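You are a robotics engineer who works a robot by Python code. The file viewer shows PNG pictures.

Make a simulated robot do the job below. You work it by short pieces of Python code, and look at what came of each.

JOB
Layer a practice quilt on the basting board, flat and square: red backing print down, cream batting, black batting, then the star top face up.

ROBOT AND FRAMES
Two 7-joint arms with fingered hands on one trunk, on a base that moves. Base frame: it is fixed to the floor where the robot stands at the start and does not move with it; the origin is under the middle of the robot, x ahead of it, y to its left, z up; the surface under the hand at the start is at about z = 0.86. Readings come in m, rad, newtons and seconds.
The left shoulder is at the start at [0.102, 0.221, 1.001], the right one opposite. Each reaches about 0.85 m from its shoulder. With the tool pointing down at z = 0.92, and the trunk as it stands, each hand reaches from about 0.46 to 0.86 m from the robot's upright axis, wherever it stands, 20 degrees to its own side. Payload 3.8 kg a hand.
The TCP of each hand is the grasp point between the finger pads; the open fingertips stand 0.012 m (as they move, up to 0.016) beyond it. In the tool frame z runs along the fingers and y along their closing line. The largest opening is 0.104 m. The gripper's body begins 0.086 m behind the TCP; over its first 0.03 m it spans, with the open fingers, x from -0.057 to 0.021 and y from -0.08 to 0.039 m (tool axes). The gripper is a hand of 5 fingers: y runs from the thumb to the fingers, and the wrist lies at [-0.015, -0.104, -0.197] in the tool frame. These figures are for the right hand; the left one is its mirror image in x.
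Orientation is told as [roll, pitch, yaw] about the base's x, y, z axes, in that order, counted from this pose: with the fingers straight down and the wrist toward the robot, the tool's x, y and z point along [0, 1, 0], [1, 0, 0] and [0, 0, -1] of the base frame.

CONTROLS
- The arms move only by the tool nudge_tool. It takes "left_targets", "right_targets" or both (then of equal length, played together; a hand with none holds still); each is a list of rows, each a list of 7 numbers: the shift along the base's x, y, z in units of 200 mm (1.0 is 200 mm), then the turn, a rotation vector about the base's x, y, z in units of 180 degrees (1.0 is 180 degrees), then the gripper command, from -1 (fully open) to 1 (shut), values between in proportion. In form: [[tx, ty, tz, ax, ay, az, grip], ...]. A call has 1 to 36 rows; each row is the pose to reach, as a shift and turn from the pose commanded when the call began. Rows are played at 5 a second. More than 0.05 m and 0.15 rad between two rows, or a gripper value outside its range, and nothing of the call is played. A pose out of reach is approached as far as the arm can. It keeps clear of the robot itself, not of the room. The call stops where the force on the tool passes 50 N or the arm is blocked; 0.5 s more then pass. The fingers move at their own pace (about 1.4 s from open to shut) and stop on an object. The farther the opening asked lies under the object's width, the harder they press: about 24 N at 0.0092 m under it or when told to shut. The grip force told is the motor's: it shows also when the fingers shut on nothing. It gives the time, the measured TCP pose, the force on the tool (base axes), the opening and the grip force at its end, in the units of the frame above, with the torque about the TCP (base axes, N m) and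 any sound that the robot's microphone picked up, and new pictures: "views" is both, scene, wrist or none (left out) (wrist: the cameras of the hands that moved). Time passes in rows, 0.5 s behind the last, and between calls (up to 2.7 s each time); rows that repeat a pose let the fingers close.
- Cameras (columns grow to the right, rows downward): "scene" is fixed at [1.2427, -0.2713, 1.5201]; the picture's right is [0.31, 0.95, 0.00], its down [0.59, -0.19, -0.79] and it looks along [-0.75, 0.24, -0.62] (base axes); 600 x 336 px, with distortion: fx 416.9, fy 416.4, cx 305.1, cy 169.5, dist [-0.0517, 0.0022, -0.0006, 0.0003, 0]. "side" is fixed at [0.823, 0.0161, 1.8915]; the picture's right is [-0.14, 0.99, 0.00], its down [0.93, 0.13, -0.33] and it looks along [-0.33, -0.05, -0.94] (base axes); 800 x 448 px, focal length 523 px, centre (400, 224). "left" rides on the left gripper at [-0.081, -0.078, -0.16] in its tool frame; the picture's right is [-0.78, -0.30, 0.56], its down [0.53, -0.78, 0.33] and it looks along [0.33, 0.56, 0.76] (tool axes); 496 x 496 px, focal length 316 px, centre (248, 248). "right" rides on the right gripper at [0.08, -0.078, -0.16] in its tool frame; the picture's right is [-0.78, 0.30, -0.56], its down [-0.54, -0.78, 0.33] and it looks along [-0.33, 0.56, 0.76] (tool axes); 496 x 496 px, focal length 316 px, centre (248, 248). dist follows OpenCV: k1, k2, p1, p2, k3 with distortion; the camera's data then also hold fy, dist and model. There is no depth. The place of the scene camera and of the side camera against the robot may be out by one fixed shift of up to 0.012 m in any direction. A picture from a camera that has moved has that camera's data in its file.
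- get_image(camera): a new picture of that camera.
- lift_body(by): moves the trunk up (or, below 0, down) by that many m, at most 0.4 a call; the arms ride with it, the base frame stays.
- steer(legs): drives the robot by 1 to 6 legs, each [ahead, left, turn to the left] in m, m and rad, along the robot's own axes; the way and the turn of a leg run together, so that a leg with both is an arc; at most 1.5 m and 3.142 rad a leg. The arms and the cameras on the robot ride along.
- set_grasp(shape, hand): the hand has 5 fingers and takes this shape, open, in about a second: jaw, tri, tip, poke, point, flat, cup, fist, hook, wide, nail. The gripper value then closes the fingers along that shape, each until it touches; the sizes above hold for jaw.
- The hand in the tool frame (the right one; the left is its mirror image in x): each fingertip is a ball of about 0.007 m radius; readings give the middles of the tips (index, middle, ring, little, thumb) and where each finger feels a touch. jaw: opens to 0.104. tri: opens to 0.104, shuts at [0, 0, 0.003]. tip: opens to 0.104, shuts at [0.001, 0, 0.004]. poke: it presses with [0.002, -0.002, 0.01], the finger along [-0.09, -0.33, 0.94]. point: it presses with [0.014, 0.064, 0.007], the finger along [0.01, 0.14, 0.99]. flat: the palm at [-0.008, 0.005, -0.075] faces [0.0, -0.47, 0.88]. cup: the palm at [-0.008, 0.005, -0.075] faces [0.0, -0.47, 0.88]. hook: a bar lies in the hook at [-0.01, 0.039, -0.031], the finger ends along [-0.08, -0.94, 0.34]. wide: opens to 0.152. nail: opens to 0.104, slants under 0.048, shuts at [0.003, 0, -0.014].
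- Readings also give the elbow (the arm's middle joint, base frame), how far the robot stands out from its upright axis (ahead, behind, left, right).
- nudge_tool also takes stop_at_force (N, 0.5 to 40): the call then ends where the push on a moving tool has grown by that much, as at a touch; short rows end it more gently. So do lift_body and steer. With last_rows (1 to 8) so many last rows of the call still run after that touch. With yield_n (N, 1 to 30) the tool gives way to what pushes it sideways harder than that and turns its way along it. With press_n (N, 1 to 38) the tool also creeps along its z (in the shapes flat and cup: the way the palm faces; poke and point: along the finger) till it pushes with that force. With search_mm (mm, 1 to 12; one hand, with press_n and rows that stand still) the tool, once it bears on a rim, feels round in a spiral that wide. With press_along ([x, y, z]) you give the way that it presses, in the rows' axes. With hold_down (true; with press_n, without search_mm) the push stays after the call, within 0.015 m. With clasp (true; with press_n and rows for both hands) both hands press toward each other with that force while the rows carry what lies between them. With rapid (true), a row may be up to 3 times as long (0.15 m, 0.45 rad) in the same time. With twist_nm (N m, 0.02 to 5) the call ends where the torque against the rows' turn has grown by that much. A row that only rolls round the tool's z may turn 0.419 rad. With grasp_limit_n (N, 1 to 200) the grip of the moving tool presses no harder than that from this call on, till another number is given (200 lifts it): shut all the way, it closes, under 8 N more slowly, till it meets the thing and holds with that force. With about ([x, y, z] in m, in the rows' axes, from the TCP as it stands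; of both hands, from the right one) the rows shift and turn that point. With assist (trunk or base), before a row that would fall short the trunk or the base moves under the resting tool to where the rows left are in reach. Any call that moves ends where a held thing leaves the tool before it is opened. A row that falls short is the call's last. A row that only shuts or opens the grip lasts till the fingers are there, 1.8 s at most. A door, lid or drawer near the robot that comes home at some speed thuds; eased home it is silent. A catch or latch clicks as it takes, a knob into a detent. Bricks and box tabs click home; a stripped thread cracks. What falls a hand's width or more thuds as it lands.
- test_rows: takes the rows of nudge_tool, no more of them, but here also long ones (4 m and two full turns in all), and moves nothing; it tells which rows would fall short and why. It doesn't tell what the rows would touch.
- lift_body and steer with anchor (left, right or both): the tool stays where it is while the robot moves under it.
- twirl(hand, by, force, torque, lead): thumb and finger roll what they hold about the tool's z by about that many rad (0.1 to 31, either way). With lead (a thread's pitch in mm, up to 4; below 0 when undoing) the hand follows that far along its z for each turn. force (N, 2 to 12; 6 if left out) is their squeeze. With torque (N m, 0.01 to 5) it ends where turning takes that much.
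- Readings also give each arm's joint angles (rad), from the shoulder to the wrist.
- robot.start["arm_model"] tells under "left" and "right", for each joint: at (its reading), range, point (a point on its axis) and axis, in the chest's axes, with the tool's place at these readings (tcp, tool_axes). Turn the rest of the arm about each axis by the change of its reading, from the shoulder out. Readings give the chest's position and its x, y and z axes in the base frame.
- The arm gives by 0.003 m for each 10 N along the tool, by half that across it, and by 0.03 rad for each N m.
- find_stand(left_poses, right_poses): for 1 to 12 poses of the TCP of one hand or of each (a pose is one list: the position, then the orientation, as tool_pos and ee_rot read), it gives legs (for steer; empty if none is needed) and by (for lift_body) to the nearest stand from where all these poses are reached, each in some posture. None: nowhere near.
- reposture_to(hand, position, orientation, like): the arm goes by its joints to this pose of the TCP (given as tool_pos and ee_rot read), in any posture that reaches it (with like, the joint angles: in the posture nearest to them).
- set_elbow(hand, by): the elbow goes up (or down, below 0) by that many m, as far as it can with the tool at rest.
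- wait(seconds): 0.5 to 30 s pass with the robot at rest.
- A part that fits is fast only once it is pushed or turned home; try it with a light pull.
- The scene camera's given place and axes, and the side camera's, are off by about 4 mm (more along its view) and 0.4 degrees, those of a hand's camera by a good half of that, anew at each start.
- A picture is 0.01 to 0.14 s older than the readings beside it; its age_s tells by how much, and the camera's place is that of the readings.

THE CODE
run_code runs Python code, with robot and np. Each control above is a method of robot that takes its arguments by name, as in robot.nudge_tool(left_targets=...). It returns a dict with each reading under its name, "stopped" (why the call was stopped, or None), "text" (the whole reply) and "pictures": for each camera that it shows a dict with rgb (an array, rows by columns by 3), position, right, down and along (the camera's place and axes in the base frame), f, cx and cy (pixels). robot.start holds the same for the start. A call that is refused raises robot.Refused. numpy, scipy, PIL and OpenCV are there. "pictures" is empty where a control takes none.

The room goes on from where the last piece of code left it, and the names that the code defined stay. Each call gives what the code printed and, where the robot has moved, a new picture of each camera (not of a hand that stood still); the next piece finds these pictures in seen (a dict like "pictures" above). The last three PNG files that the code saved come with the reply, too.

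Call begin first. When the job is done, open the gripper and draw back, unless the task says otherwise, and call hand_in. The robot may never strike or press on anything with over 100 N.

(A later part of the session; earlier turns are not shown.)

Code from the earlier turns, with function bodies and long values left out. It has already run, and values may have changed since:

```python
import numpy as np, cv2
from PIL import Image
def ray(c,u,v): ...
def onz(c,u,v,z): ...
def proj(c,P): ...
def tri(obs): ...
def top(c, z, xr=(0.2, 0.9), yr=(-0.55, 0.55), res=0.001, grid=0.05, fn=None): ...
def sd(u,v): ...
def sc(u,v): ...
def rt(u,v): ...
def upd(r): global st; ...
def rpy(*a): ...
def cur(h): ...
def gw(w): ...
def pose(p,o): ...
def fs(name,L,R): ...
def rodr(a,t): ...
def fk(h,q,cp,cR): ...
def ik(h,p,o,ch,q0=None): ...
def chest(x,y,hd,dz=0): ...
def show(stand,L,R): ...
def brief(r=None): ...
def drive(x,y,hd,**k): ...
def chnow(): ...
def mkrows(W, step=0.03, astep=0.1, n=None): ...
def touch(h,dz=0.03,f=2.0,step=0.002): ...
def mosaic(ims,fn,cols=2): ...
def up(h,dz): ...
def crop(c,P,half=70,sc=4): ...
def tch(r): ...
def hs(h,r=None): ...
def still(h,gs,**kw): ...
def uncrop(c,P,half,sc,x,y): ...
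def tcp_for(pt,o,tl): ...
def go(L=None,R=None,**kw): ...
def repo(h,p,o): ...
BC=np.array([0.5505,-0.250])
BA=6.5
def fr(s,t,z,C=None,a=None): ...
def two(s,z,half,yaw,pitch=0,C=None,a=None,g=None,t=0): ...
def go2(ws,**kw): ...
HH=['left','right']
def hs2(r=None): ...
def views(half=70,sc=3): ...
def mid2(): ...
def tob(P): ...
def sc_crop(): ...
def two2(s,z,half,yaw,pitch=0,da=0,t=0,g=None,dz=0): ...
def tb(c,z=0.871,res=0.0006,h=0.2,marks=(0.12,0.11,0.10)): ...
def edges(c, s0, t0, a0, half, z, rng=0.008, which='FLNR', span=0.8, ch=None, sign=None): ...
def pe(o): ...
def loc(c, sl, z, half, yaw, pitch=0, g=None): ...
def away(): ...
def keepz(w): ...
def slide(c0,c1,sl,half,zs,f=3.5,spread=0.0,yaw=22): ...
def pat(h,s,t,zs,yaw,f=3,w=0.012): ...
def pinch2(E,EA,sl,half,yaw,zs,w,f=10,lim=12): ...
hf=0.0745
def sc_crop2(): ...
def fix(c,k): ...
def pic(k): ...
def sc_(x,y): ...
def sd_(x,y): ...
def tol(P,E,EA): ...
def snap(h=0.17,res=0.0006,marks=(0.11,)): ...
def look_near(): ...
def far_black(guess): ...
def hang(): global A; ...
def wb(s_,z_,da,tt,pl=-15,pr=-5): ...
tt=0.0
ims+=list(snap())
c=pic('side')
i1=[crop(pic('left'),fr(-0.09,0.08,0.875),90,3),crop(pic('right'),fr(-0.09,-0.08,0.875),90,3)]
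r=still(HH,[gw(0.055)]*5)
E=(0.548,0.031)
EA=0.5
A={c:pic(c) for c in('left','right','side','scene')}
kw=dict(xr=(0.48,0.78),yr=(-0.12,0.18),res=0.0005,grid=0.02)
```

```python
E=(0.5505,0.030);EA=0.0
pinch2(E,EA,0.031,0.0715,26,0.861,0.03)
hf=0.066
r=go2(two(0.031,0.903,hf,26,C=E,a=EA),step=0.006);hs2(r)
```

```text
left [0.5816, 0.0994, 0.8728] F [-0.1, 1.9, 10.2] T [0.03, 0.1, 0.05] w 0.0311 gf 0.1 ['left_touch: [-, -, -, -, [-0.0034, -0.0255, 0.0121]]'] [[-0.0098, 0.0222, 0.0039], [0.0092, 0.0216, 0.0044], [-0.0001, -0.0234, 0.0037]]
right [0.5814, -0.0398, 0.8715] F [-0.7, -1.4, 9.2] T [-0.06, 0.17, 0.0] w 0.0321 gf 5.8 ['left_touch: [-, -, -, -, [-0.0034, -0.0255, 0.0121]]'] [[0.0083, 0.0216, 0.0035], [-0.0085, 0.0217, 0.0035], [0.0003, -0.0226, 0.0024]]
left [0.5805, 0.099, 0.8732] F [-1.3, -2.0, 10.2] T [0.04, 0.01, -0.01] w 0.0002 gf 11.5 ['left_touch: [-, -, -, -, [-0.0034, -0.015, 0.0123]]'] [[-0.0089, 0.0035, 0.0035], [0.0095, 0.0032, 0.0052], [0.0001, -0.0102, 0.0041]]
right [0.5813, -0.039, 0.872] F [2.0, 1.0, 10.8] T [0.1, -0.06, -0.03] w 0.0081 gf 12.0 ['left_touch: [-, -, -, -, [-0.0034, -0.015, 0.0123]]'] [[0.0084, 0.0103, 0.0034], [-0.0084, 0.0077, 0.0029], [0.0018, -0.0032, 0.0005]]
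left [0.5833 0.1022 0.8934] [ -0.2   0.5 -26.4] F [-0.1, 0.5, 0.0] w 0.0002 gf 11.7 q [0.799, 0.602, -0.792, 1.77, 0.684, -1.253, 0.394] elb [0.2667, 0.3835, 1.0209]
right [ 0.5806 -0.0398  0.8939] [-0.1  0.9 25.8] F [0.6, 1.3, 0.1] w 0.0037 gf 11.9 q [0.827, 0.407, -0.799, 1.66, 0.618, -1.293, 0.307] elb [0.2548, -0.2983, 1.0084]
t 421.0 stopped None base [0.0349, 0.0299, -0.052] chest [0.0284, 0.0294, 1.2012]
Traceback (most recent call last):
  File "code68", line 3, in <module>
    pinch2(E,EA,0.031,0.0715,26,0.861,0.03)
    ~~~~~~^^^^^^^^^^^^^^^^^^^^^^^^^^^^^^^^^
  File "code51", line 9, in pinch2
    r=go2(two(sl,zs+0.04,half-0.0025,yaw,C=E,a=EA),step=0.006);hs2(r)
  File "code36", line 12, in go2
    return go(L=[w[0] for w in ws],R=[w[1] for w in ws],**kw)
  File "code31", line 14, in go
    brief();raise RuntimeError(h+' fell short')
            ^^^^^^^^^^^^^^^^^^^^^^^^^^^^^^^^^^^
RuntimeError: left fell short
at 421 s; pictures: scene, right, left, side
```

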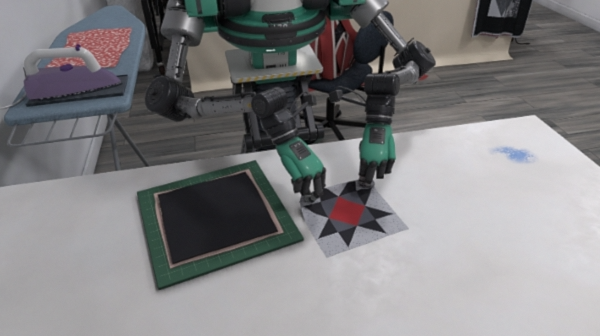

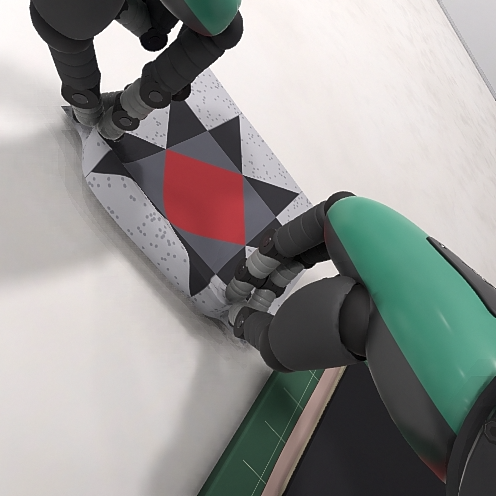

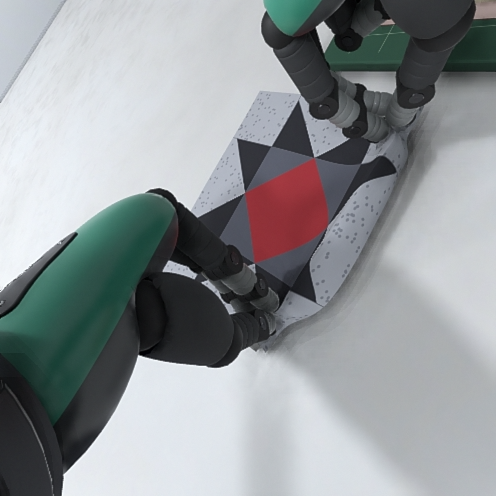

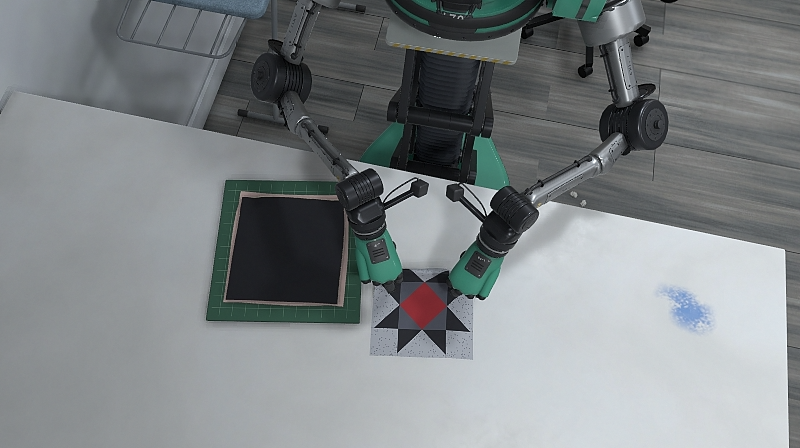

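```python
hf=0.068
r=go2(two(0.031,0.905,hf,26,C=E,a=EA),step=0.006);hs2(r)
mosaic(views(70,4),'a.png')
Image.fromarray(pic('scene')['rgb'][150:280,280:430]).resize((900,780),Image.LANCZOS).save('b.png')
top(pic('side'),0.861,xr=(0.52,0.78),yr=(-0.12,0.18),res=0.0005,grid=0.02,fn='c.png')
```

```text
left [0.581, 0.0972, 0.9036] F [-0.2, -0.4, -0.6] T [-0.02, -0.01, -0.01] w 0.0002 gf 12.2 [] [[-0.0075, 0.0012, 0.0038], [0.0071, -0.0002, 0.0045], [0.0001, -0.0102, 0.0041]]
right [0.582, -0.0388, 0.9041] F [0.8, -1.1, -0.6] T [0.03, -0.01, -0.04] w 0.0038 gf 12.5 [] [[0.0073, 0.008, 0.0036], [-0.0081, 0.0067, 0.0027], [0.0009, -0.0034, 0.0005]]
at 423 s; pictures: scene, right, left, side, a.png, b.png, c.png
```

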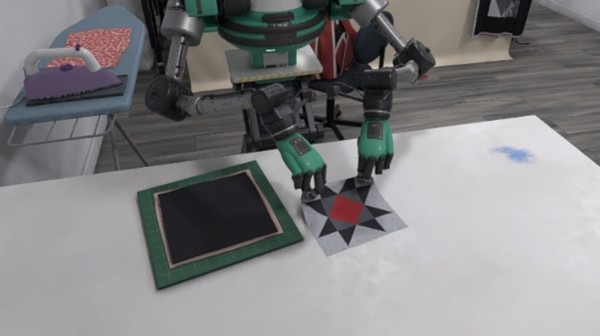

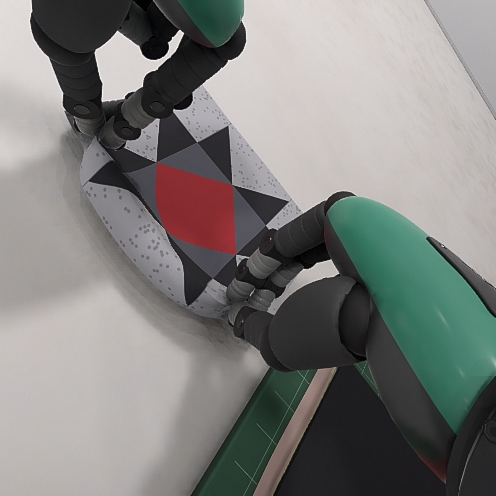

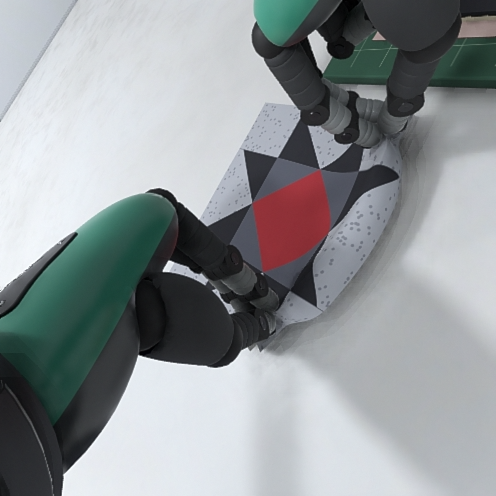

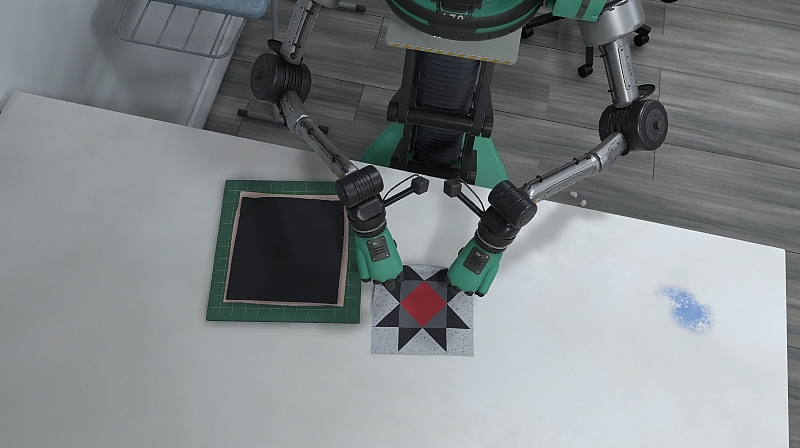

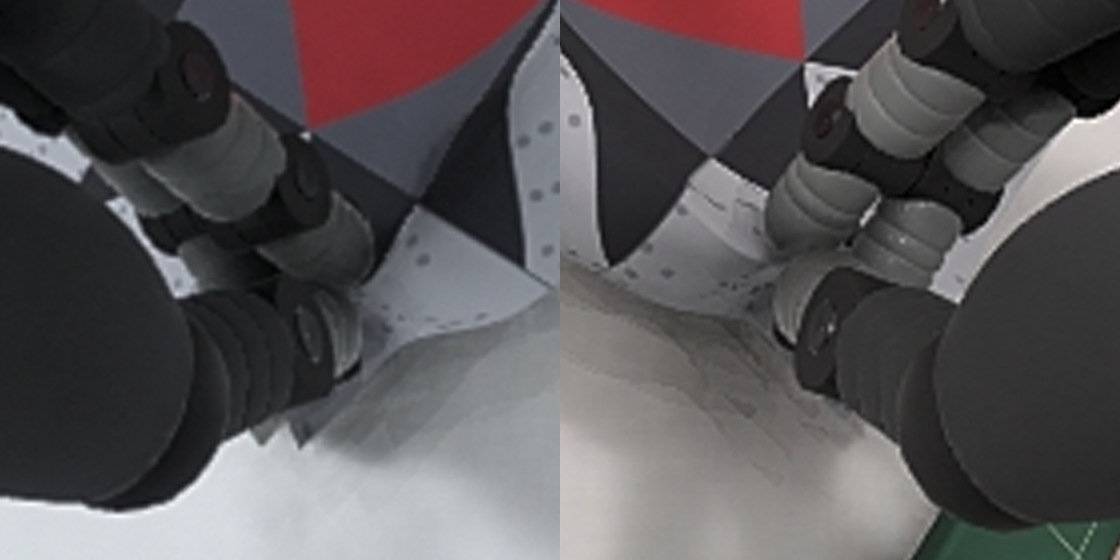

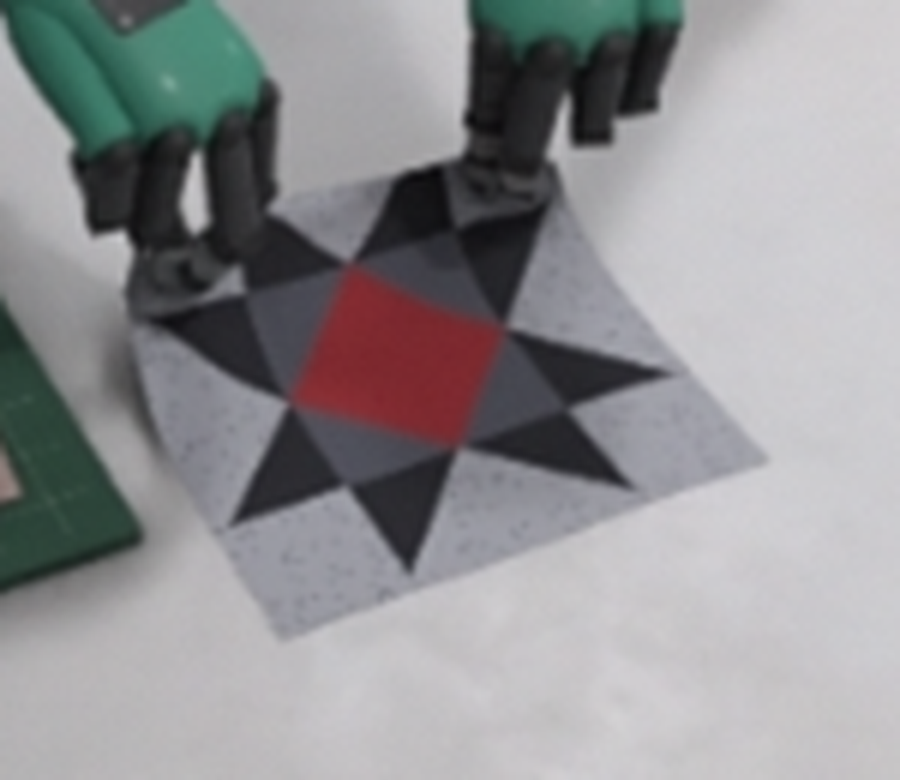

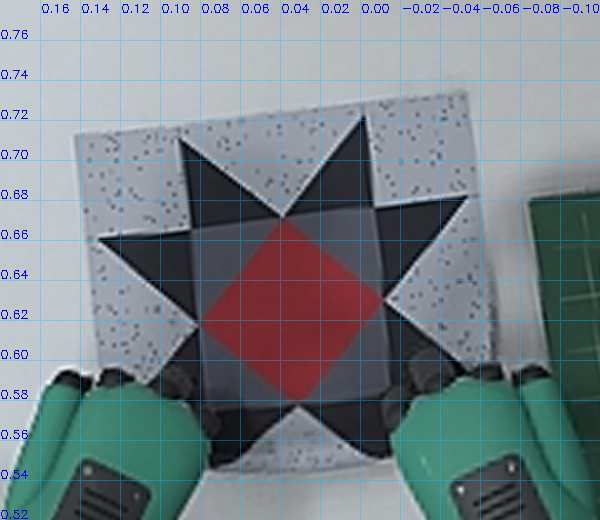

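```python
def ws(s_,z_,k,C,a,t=0,da=0,pl=0,pr=0):
    # k: 0 = length difference taken up along the table, 1 = in height
    D=0.0154;out=[]
    for sg,pp in((1,pl),(-1,pr)):
        p=fr(s_+sg*(D*(1-k)/2-hf*np.radians(da)),t+sg*hf,z_-sg*D*k/2,C,a)
        out.append((p,rpy(0,0,a+da-6.5*(1-k))*rpy(0,pp,0)*rpy(0,0,-sg*26),None))
    return tuple(out)
hf=0.0675
CS=(0.5815,0.029)
def far_star(guess):
    cc=tob(fr(guess-0.1,0,0,CS,6.5))
    o=edges(pic('side'),cc[0],cc[1],0,0.1,0.861,rng=0.012,span=0.85,which='F',ch=(1,1,1))['F']
    m=tob((cur('left')[0]+cur('right')[0])/2)
    print('z %.3f dist %.4f ang %.1f'%(m[2],o[0]-m[0],o[1]),o[2:])
far_star(0.145);ims=[]
for s_,z_,k,g_ in[(0.012,0.935,0.3,0.14),(0.03,0.965,0.7,0.135),(0.05,0.995,1,0.125)]:
    r=go2(ws(s_,z_,k,CS,6.5),step=0.01);far_star(g_)
    ims.append(top(pic('side'),0.861,xr=(0.52,0.78),yr=(-0.12,0.18),res=0.0006,grid=0.02))
r=go2(ws(0.07,1.09,1,CS,6.5),step=0.012);hs2(r)
mosaic(ims,'a.png',3)
```

```text
z 0.904 dist 0.1428 ang 0.2 (0.0002933492755830025, 31)
z 0.936 dist 0.1234 ang 1.4 (0.00015366731256614592, 39)
z 0.965 dist 0.0933 ang 1.0 (0.00039037512217285234, 33)
z 0.995 dist 0.0632 ang 0.1 (0.00023047019824720433, 41)
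left [0.6437, 0.1033, 1.0808] F [0.6, 0.0, -0.4] T [0.01, -0.02, -0.01] w 0.0002 gf 11.9 [] [[-0.0075, 0.0012, 0.0038], [0.0071, -0.0002, 0.0045], [0.0001, -0.0102, 0.0041]]
right [0.6596, -0.0294, 1.0964] F [0.0, 0.4, 0.2] T [-0.03, -0.01, -0.03] w 0.0038 gf 12.3 [] [[0.0073, 0.008, 0.0036], [-0.0081, 0.0067, 0.0027], [0.0009, -0.0034, 0.0005]]
at 432 s; pictures: scene, right, left, side, a.png
```

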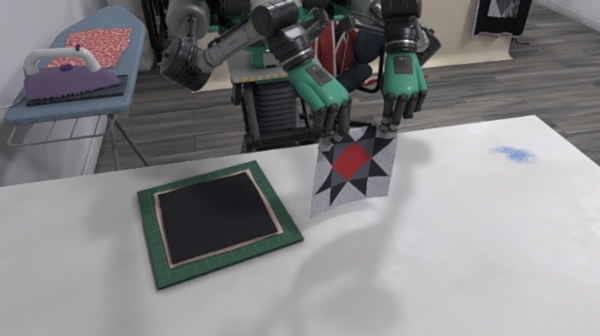

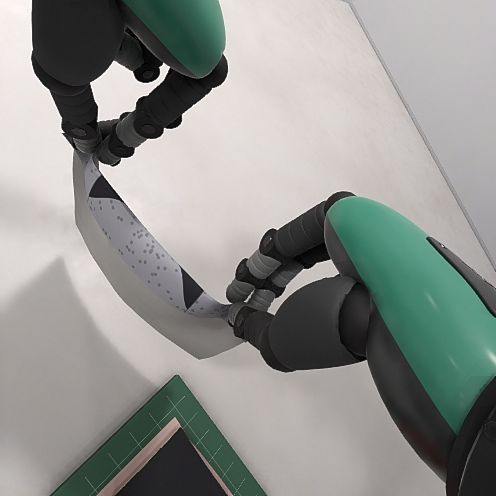

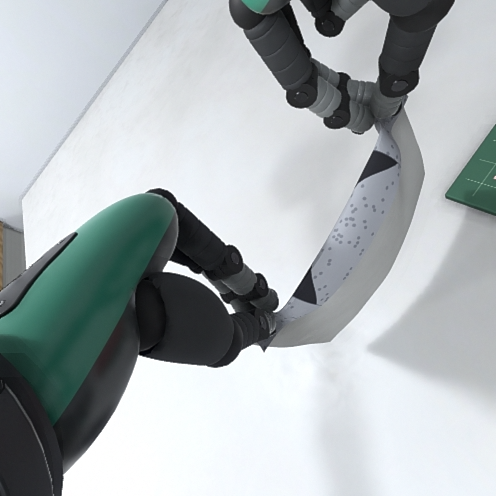

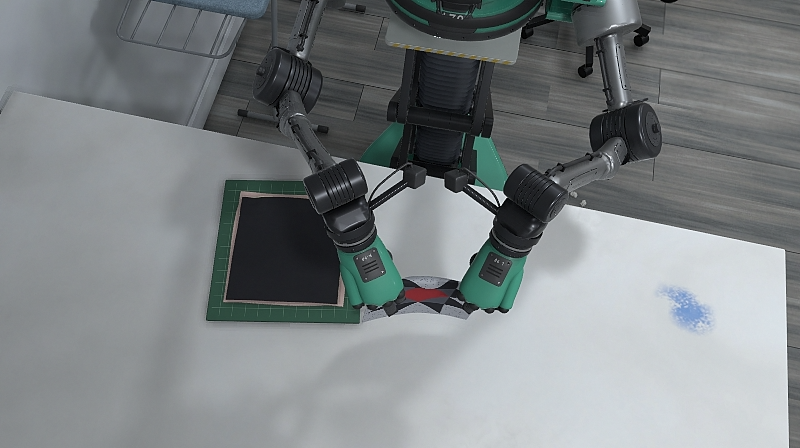

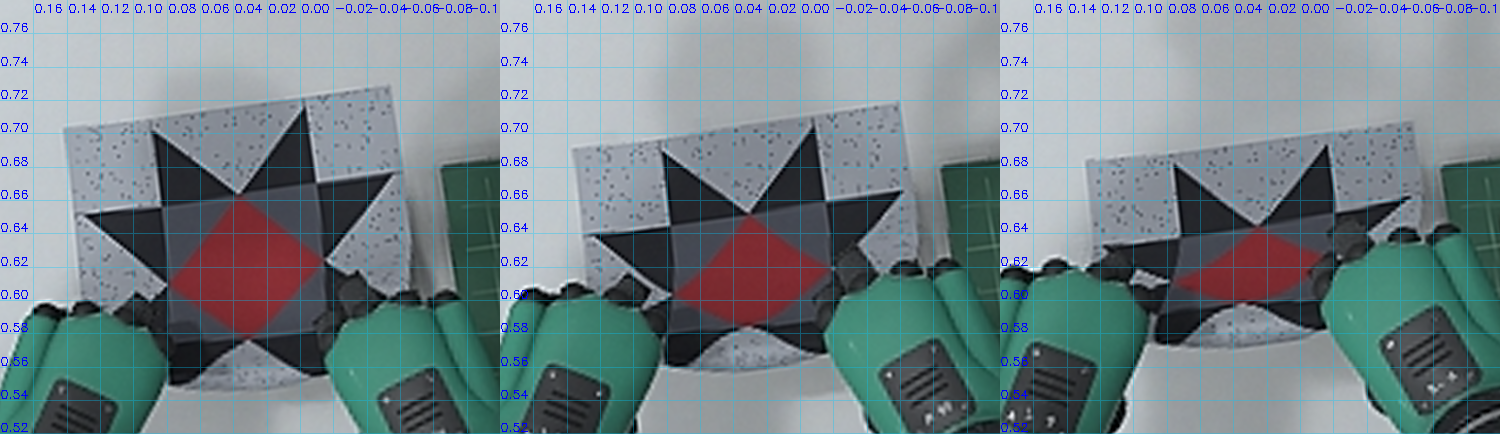

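```python
drive(0.035,-0.085,-10);hs2();brief()
r=go2(ws(0.095,1.08,1,BC,BA),step=0.012,astep=0.05);hs2(r);mid2()
upd(robot.wait(seconds=1.5))
hang()
```

```text
left [0.6484, -0.0899, 1.0824] F [0.9, -0.9, -0.1] T [0.06, 0.0, 0.03] w 0.0002 gf 11.8  [[-0.0075, 0.0012, 0.0038], [0.0071, -0.0002, 0.0045], [0.0001, -0.0102, 0.0041]]
right [0.6488, -0.2247, 1.0969] F [1.2, -0.7, 0.5] T [0.09, -0.01, 0.05] w 0.0038 gf 11.6  [[0.0073, 0.008, 0.0036], [-0.0081, 0.0067, 0.0027], [0.0009, -0.0034, 0.0005]]
left [ 0.6484 -0.0899  1.0824] [  0.5  -0.1 -26.4] F [0.9, -0.9, -0.1] w 0.0002 gf 11.8 q [1.218, 0.429, -0.689, 1.55, 0.768, -1.597, 0.389] elb [0.38, 0.1856, 1.1013]
right [ 0.6488 -0.2247  1.0969] [ 0.2  0.2 25.4] F [1.2, -0.7, 0.5] w 0.0038 gf 11.6 q [1.34, 0.185, -0.682, 1.227, 0.852, -1.517, 0.051] elb [0.3023, -0.3935, 1.1277]
t 434.4 stopped None base [0.0337, -0.092, -0.174] chest [0.0296, -0.0908, 1.2009]
left [0.6373, -0.1694, 1.0711] F [-0.8, 0.3, 0.0] T [-0.02, 0.02, 0.0] w 0.0002 gf 12.2 [] [[-0.0075, 0.0012, 0.0038], [0.0071, -0.0002, 0.0045], [0.0001, -0.0102, 0.0041]]
right [0.6532, -0.3023, 1.088] F [0.2, -0.8, -0.1] T [-0.02, 0.03, 0.01] w 0.0038 gf 12.3 [] [[0.0073, 0.008, 0.0036], [-0.0081, 0.0067, 0.0027], [0.0009, -0.0034, 0.0005]]
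s 0.0957 t 0.0033 z 1.0796 half 0.0675 ang 6.8 dz -0.0169
at 439 s; pictures: scene, right, left, side, a.png, b.png
```

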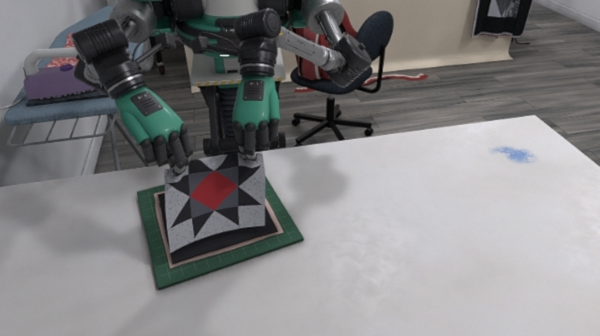

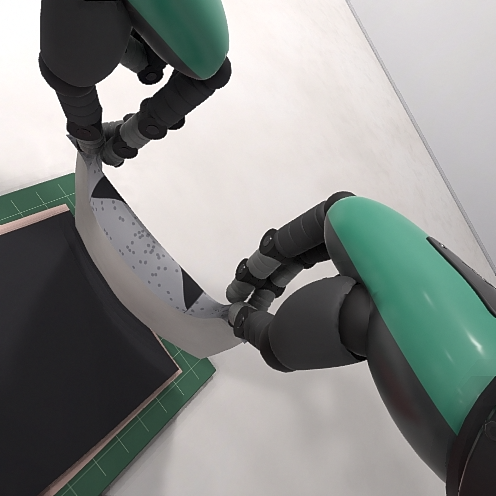

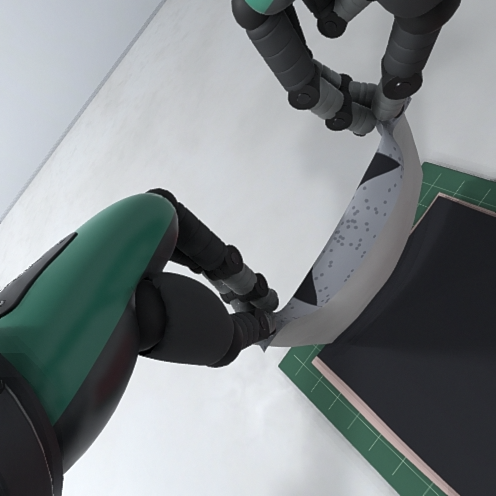

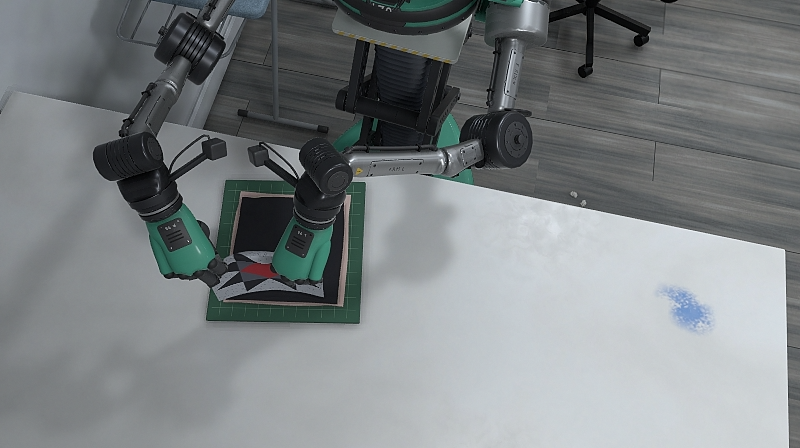

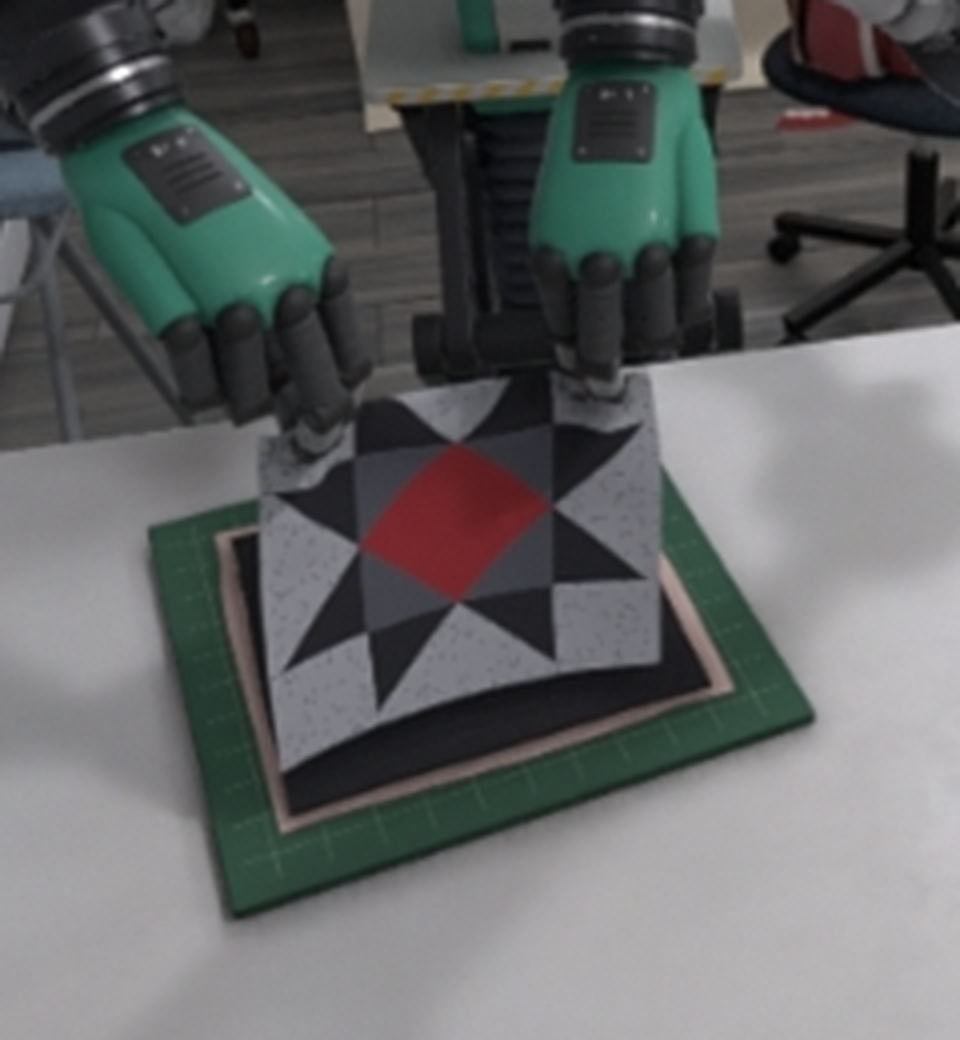

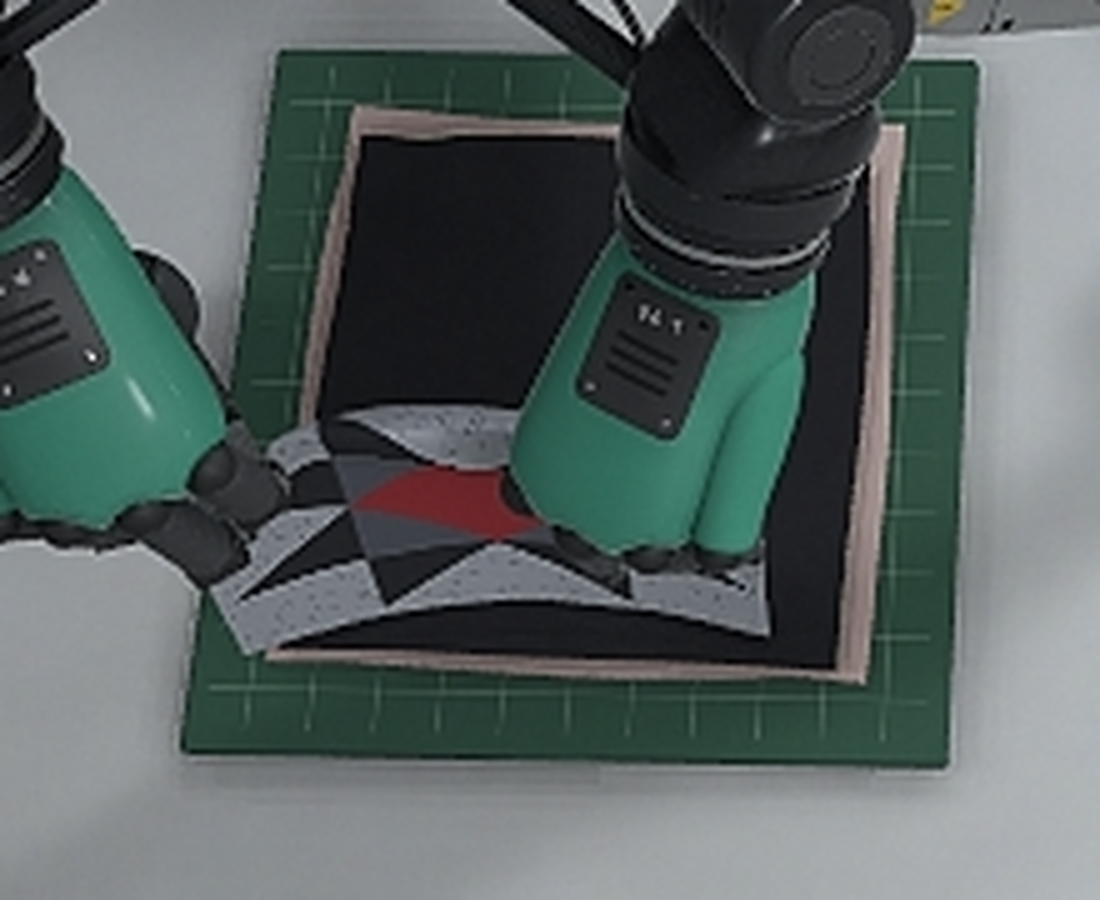

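```python
for n,o in dict(L=[sc_(660,662),sd_(769,635)],R=[sc_(281,772),sd_(247,656)],M=[sc_(468,693),sd_(510,600)],ctr=[sc_(457,603),sd_(497,541)],top=[sc_(457,443),sd_(470,470)]).items():
    X_,e=tri(o);print(n,tob(X_),e)
```

```text
L [0.1046 0.0823 0.897 ] [0.0009, 0.0009]
R [ 0.1216 -0.1096  0.9213] [0.0, 0.0]
M [ 0.0958 -0.0157  0.9086] [0.001, 0.001]
ctr [ 0.0844 -0.0107  0.9584] [0.0004, 0.0004]
top [0.0827 0.0026 1.0521] [0.0007, 0.0007]
at 439 s; pictures: none, as the robot has not moved
```

```python
def wt(s_,z_,da=0,t=0,dz=0,pl=0,pr=0):
    return (two2(s_,z_,hf,26,pl,da,t,dz=dz)[0],two2(s_,z_,hf,26,pr,da,t,dz=dz)[1])
r=go2(wt(0.095,1.075,-2,0,-0.002),step=0.004,astep=0.03);hs2(r);mid2()
upd(robot.wait(seconds=2))
hang()
```

```text
left [0.6391, -0.1714, 1.0735] F [0.1, -0.2, 0.1] T [0.0, 0.02, -0.03] w 0.0002 gf 12.1 [] [[-0.0075, 0.0012, 0.0038], [0.0071, -0.0002, 0.0045], [0.0001, -0.0102, 0.0041]]
right [0.6505, -0.3088, 1.077] F [-0.2, 0.1, 0.4] T [-0.01, 0.04, 0.0] w 0.0038 gf 12.0 [] [[0.0073, 0.008, 0.0036], [-0.0081, 0.0067, 0.0027], [0.0009, -0.0034, 0.0005]]
s 0.0948 t -0.0008 z 1.0753 half 0.0690 ang 4.7 dz -0.0035
at 445 s; pictures: scene, right, side, a.png, b.png
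```

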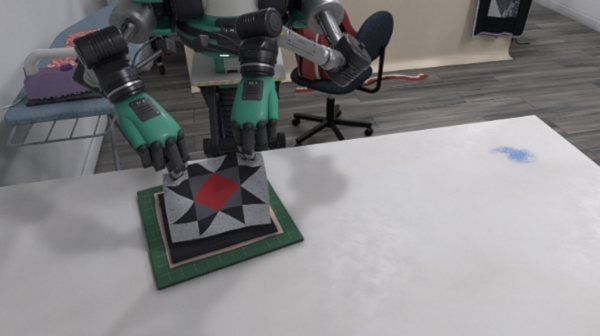

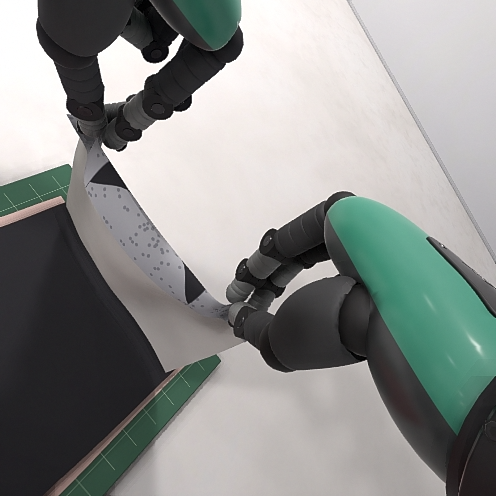

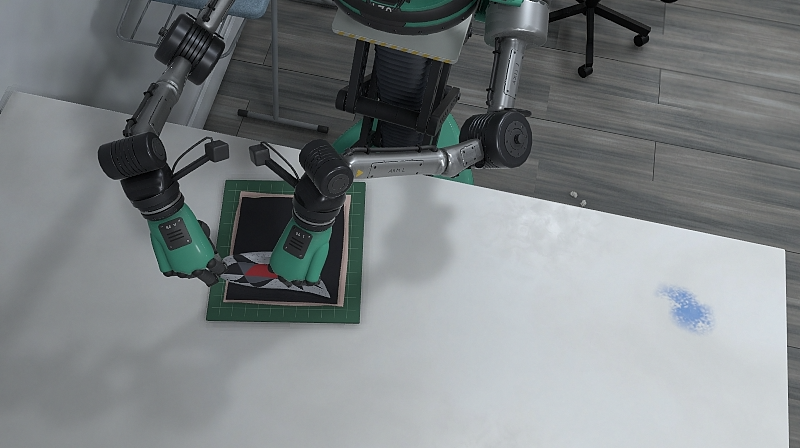

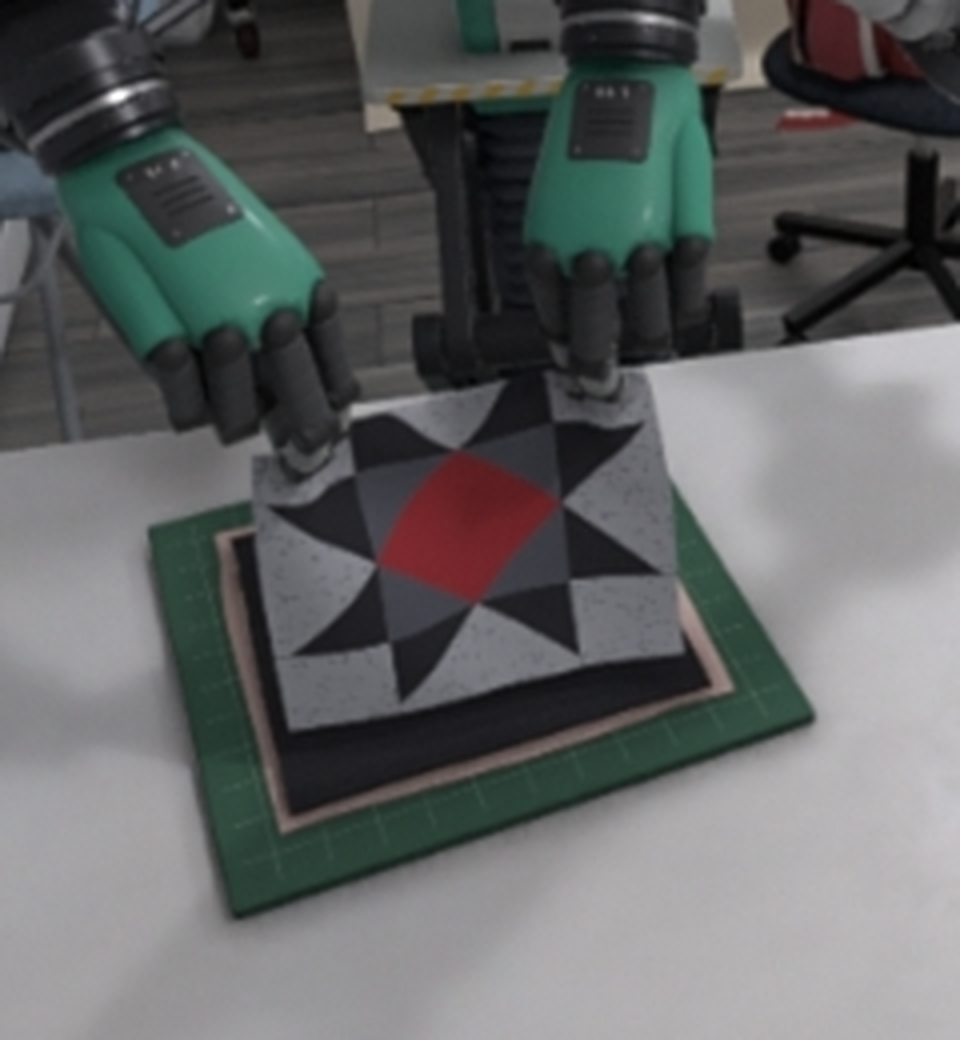

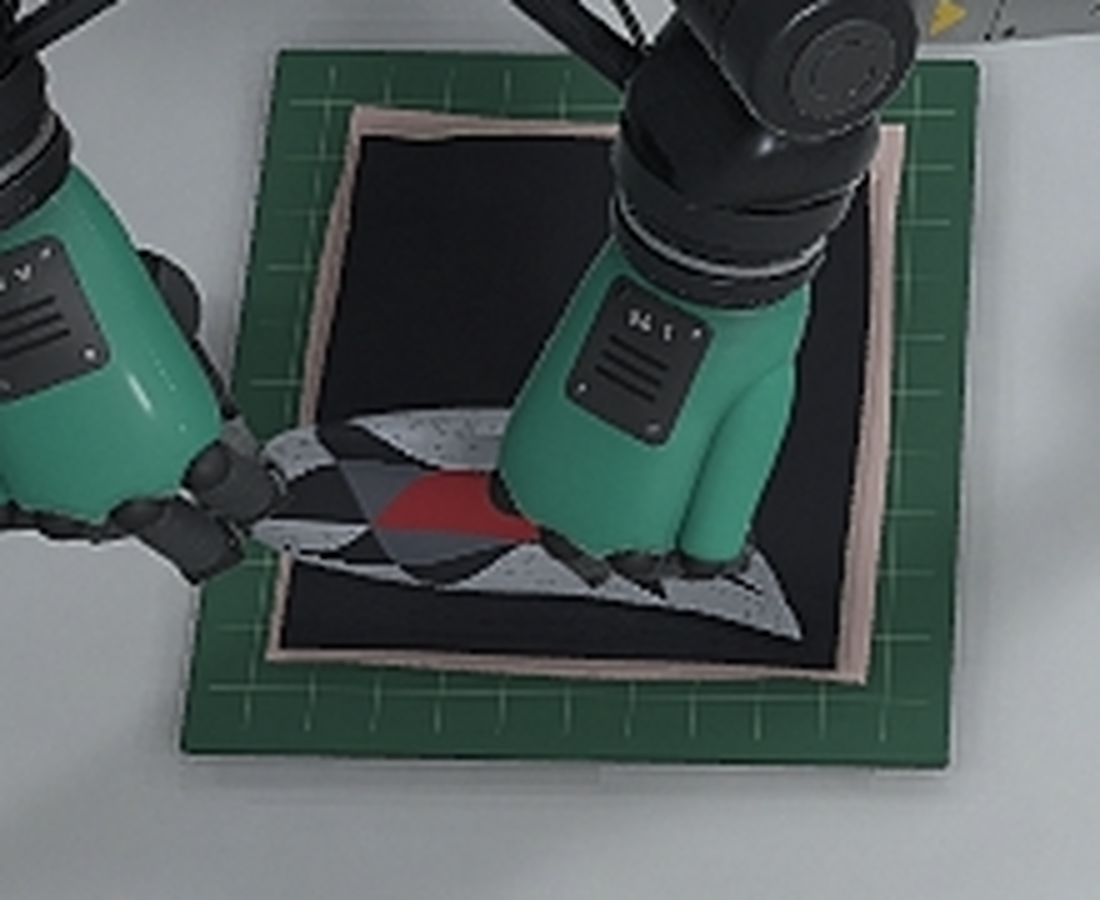

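```python
for n,o in dict(L=[sc_(684,653),sd_(802,639)],R=[sc_(289,730),(A['right'],166,372)],M=[sc_(488,697),sd_(545,594)]).items():
    X_,e=tri(o);print(n,tob(X_),e)
hf=0.0655
r=go2(wt(0.095,1.075,0,0.004,-0.009,0,-6),step=0.004,astep=0.03);hs2(r);mid2()
upd(robot.wait(seconds=2))
hang()
```

```text
L [0.1062 0.0952 0.8996] [0.0007, 0.0007]
R [ 0.0818 -0.1017  0.906 ] [0.0003, 0.0003]
M [ 0.0905 -0.0056  0.896 ] [0.001, 0.001]
left [0.6368, -0.1711, 1.071] F [0.1, -0.1, 0.3] T [0.01, -0.01, 0.03] w 0.0002 gf 12.0 [] [[-0.0075, 0.0012, 0.0038], [0.0071, -0.0002, 0.0045], [0.0001, -0.0102, 0.0041]]
right [0.6507, -0.3006, 1.0809] F [0.1, -0.3, 0.0] T [0.02, 0.01, 0.02] w 0.0038 gf 11.4 [] [[0.0073, 0.008, 0.0036], [-0.0081, 0.0067, 0.0027], [0.0009, -0.0034, 0.0005]]
s 0.0943 t 0.0035 z 1.0759 half 0.0653 ang 6.1 dz -0.0099
at 448 s; pictures: scene, right, side, a.png, b.png
```

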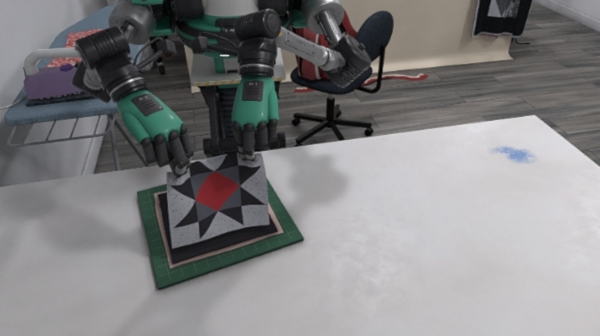

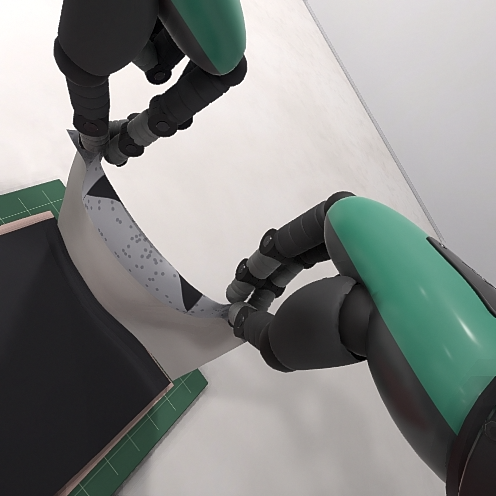

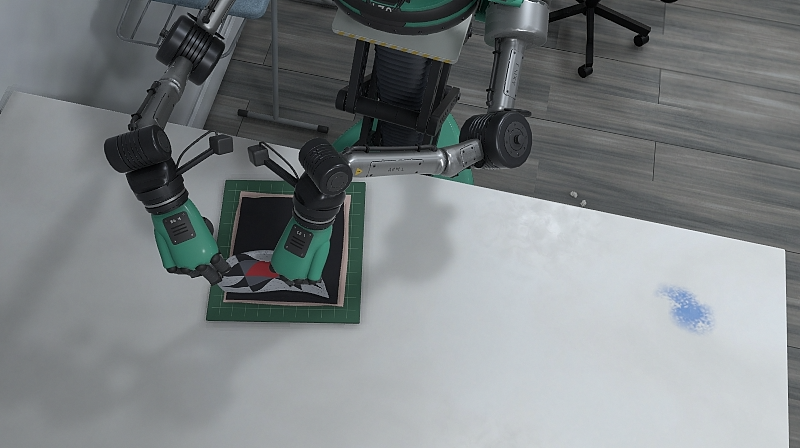

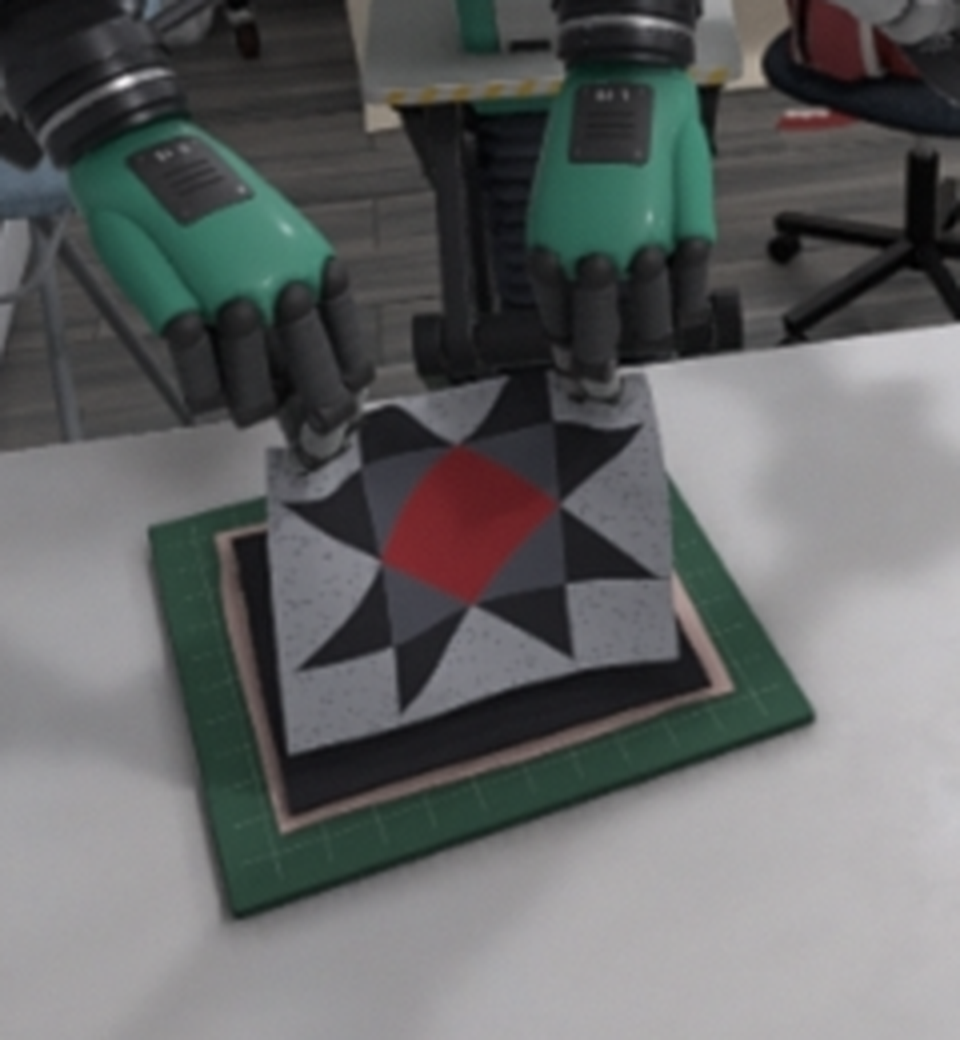

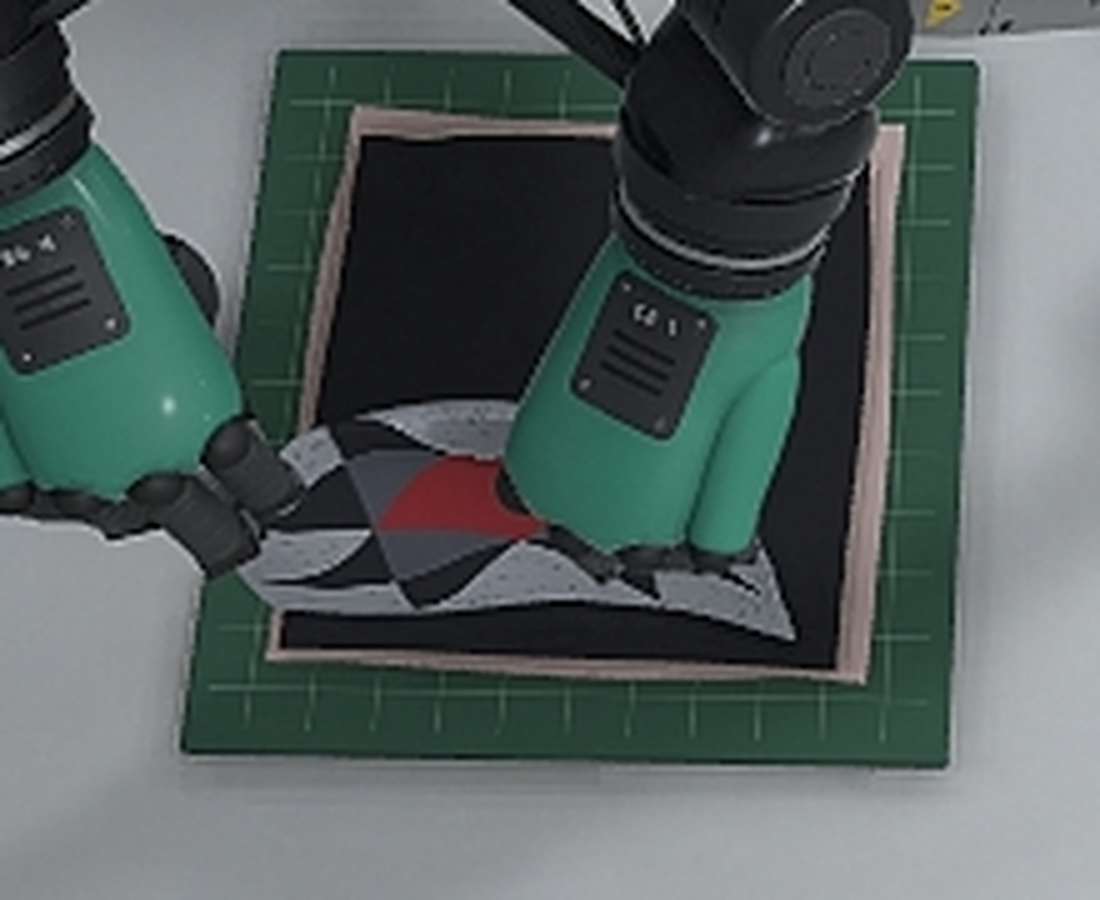

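```python
go2(wt(0.101,1.072,0,0.0065,-0.007,0,-8),step=0.003,astep=0.03);upd(robot.wait(seconds=2))
go2(wt(0.101,1.062,0,0.0065,-0.007,0,-8),step=0.004)
go2([wt(0.089,1.048,0,0.006,-0.007,0,-8),wt(0.071,1.037,0,0.005,-0.007,0,-8),wt(0.042,1.013,-1,0.003,-0.007,0,-5)],step=0.005);mid2()
def snap(h=0.17,res=0.0006,marks=(0.10,),z=0.879): return tb(pic('side'),z=z,marks=marks,h=h,res=res),tb(pic('scene'),z=z,marks=marks,h=h,res=res)
mosaic(list(snap()),'a.png',2)
c=pic('side');pe(edges(c,0,0,0,0.10,0.879,rng=0.008,which='F',ch=(-1,-1,-1)))
```

```text
s 0.0415 t 0.0032 z 1.0132 half 0.0648 ang 5.2 dz -0.0096
{'F': (0.0957, -1.7, 0.0003, 34)}
at 460 s; pictures: scene, right, left, side, a.png
```

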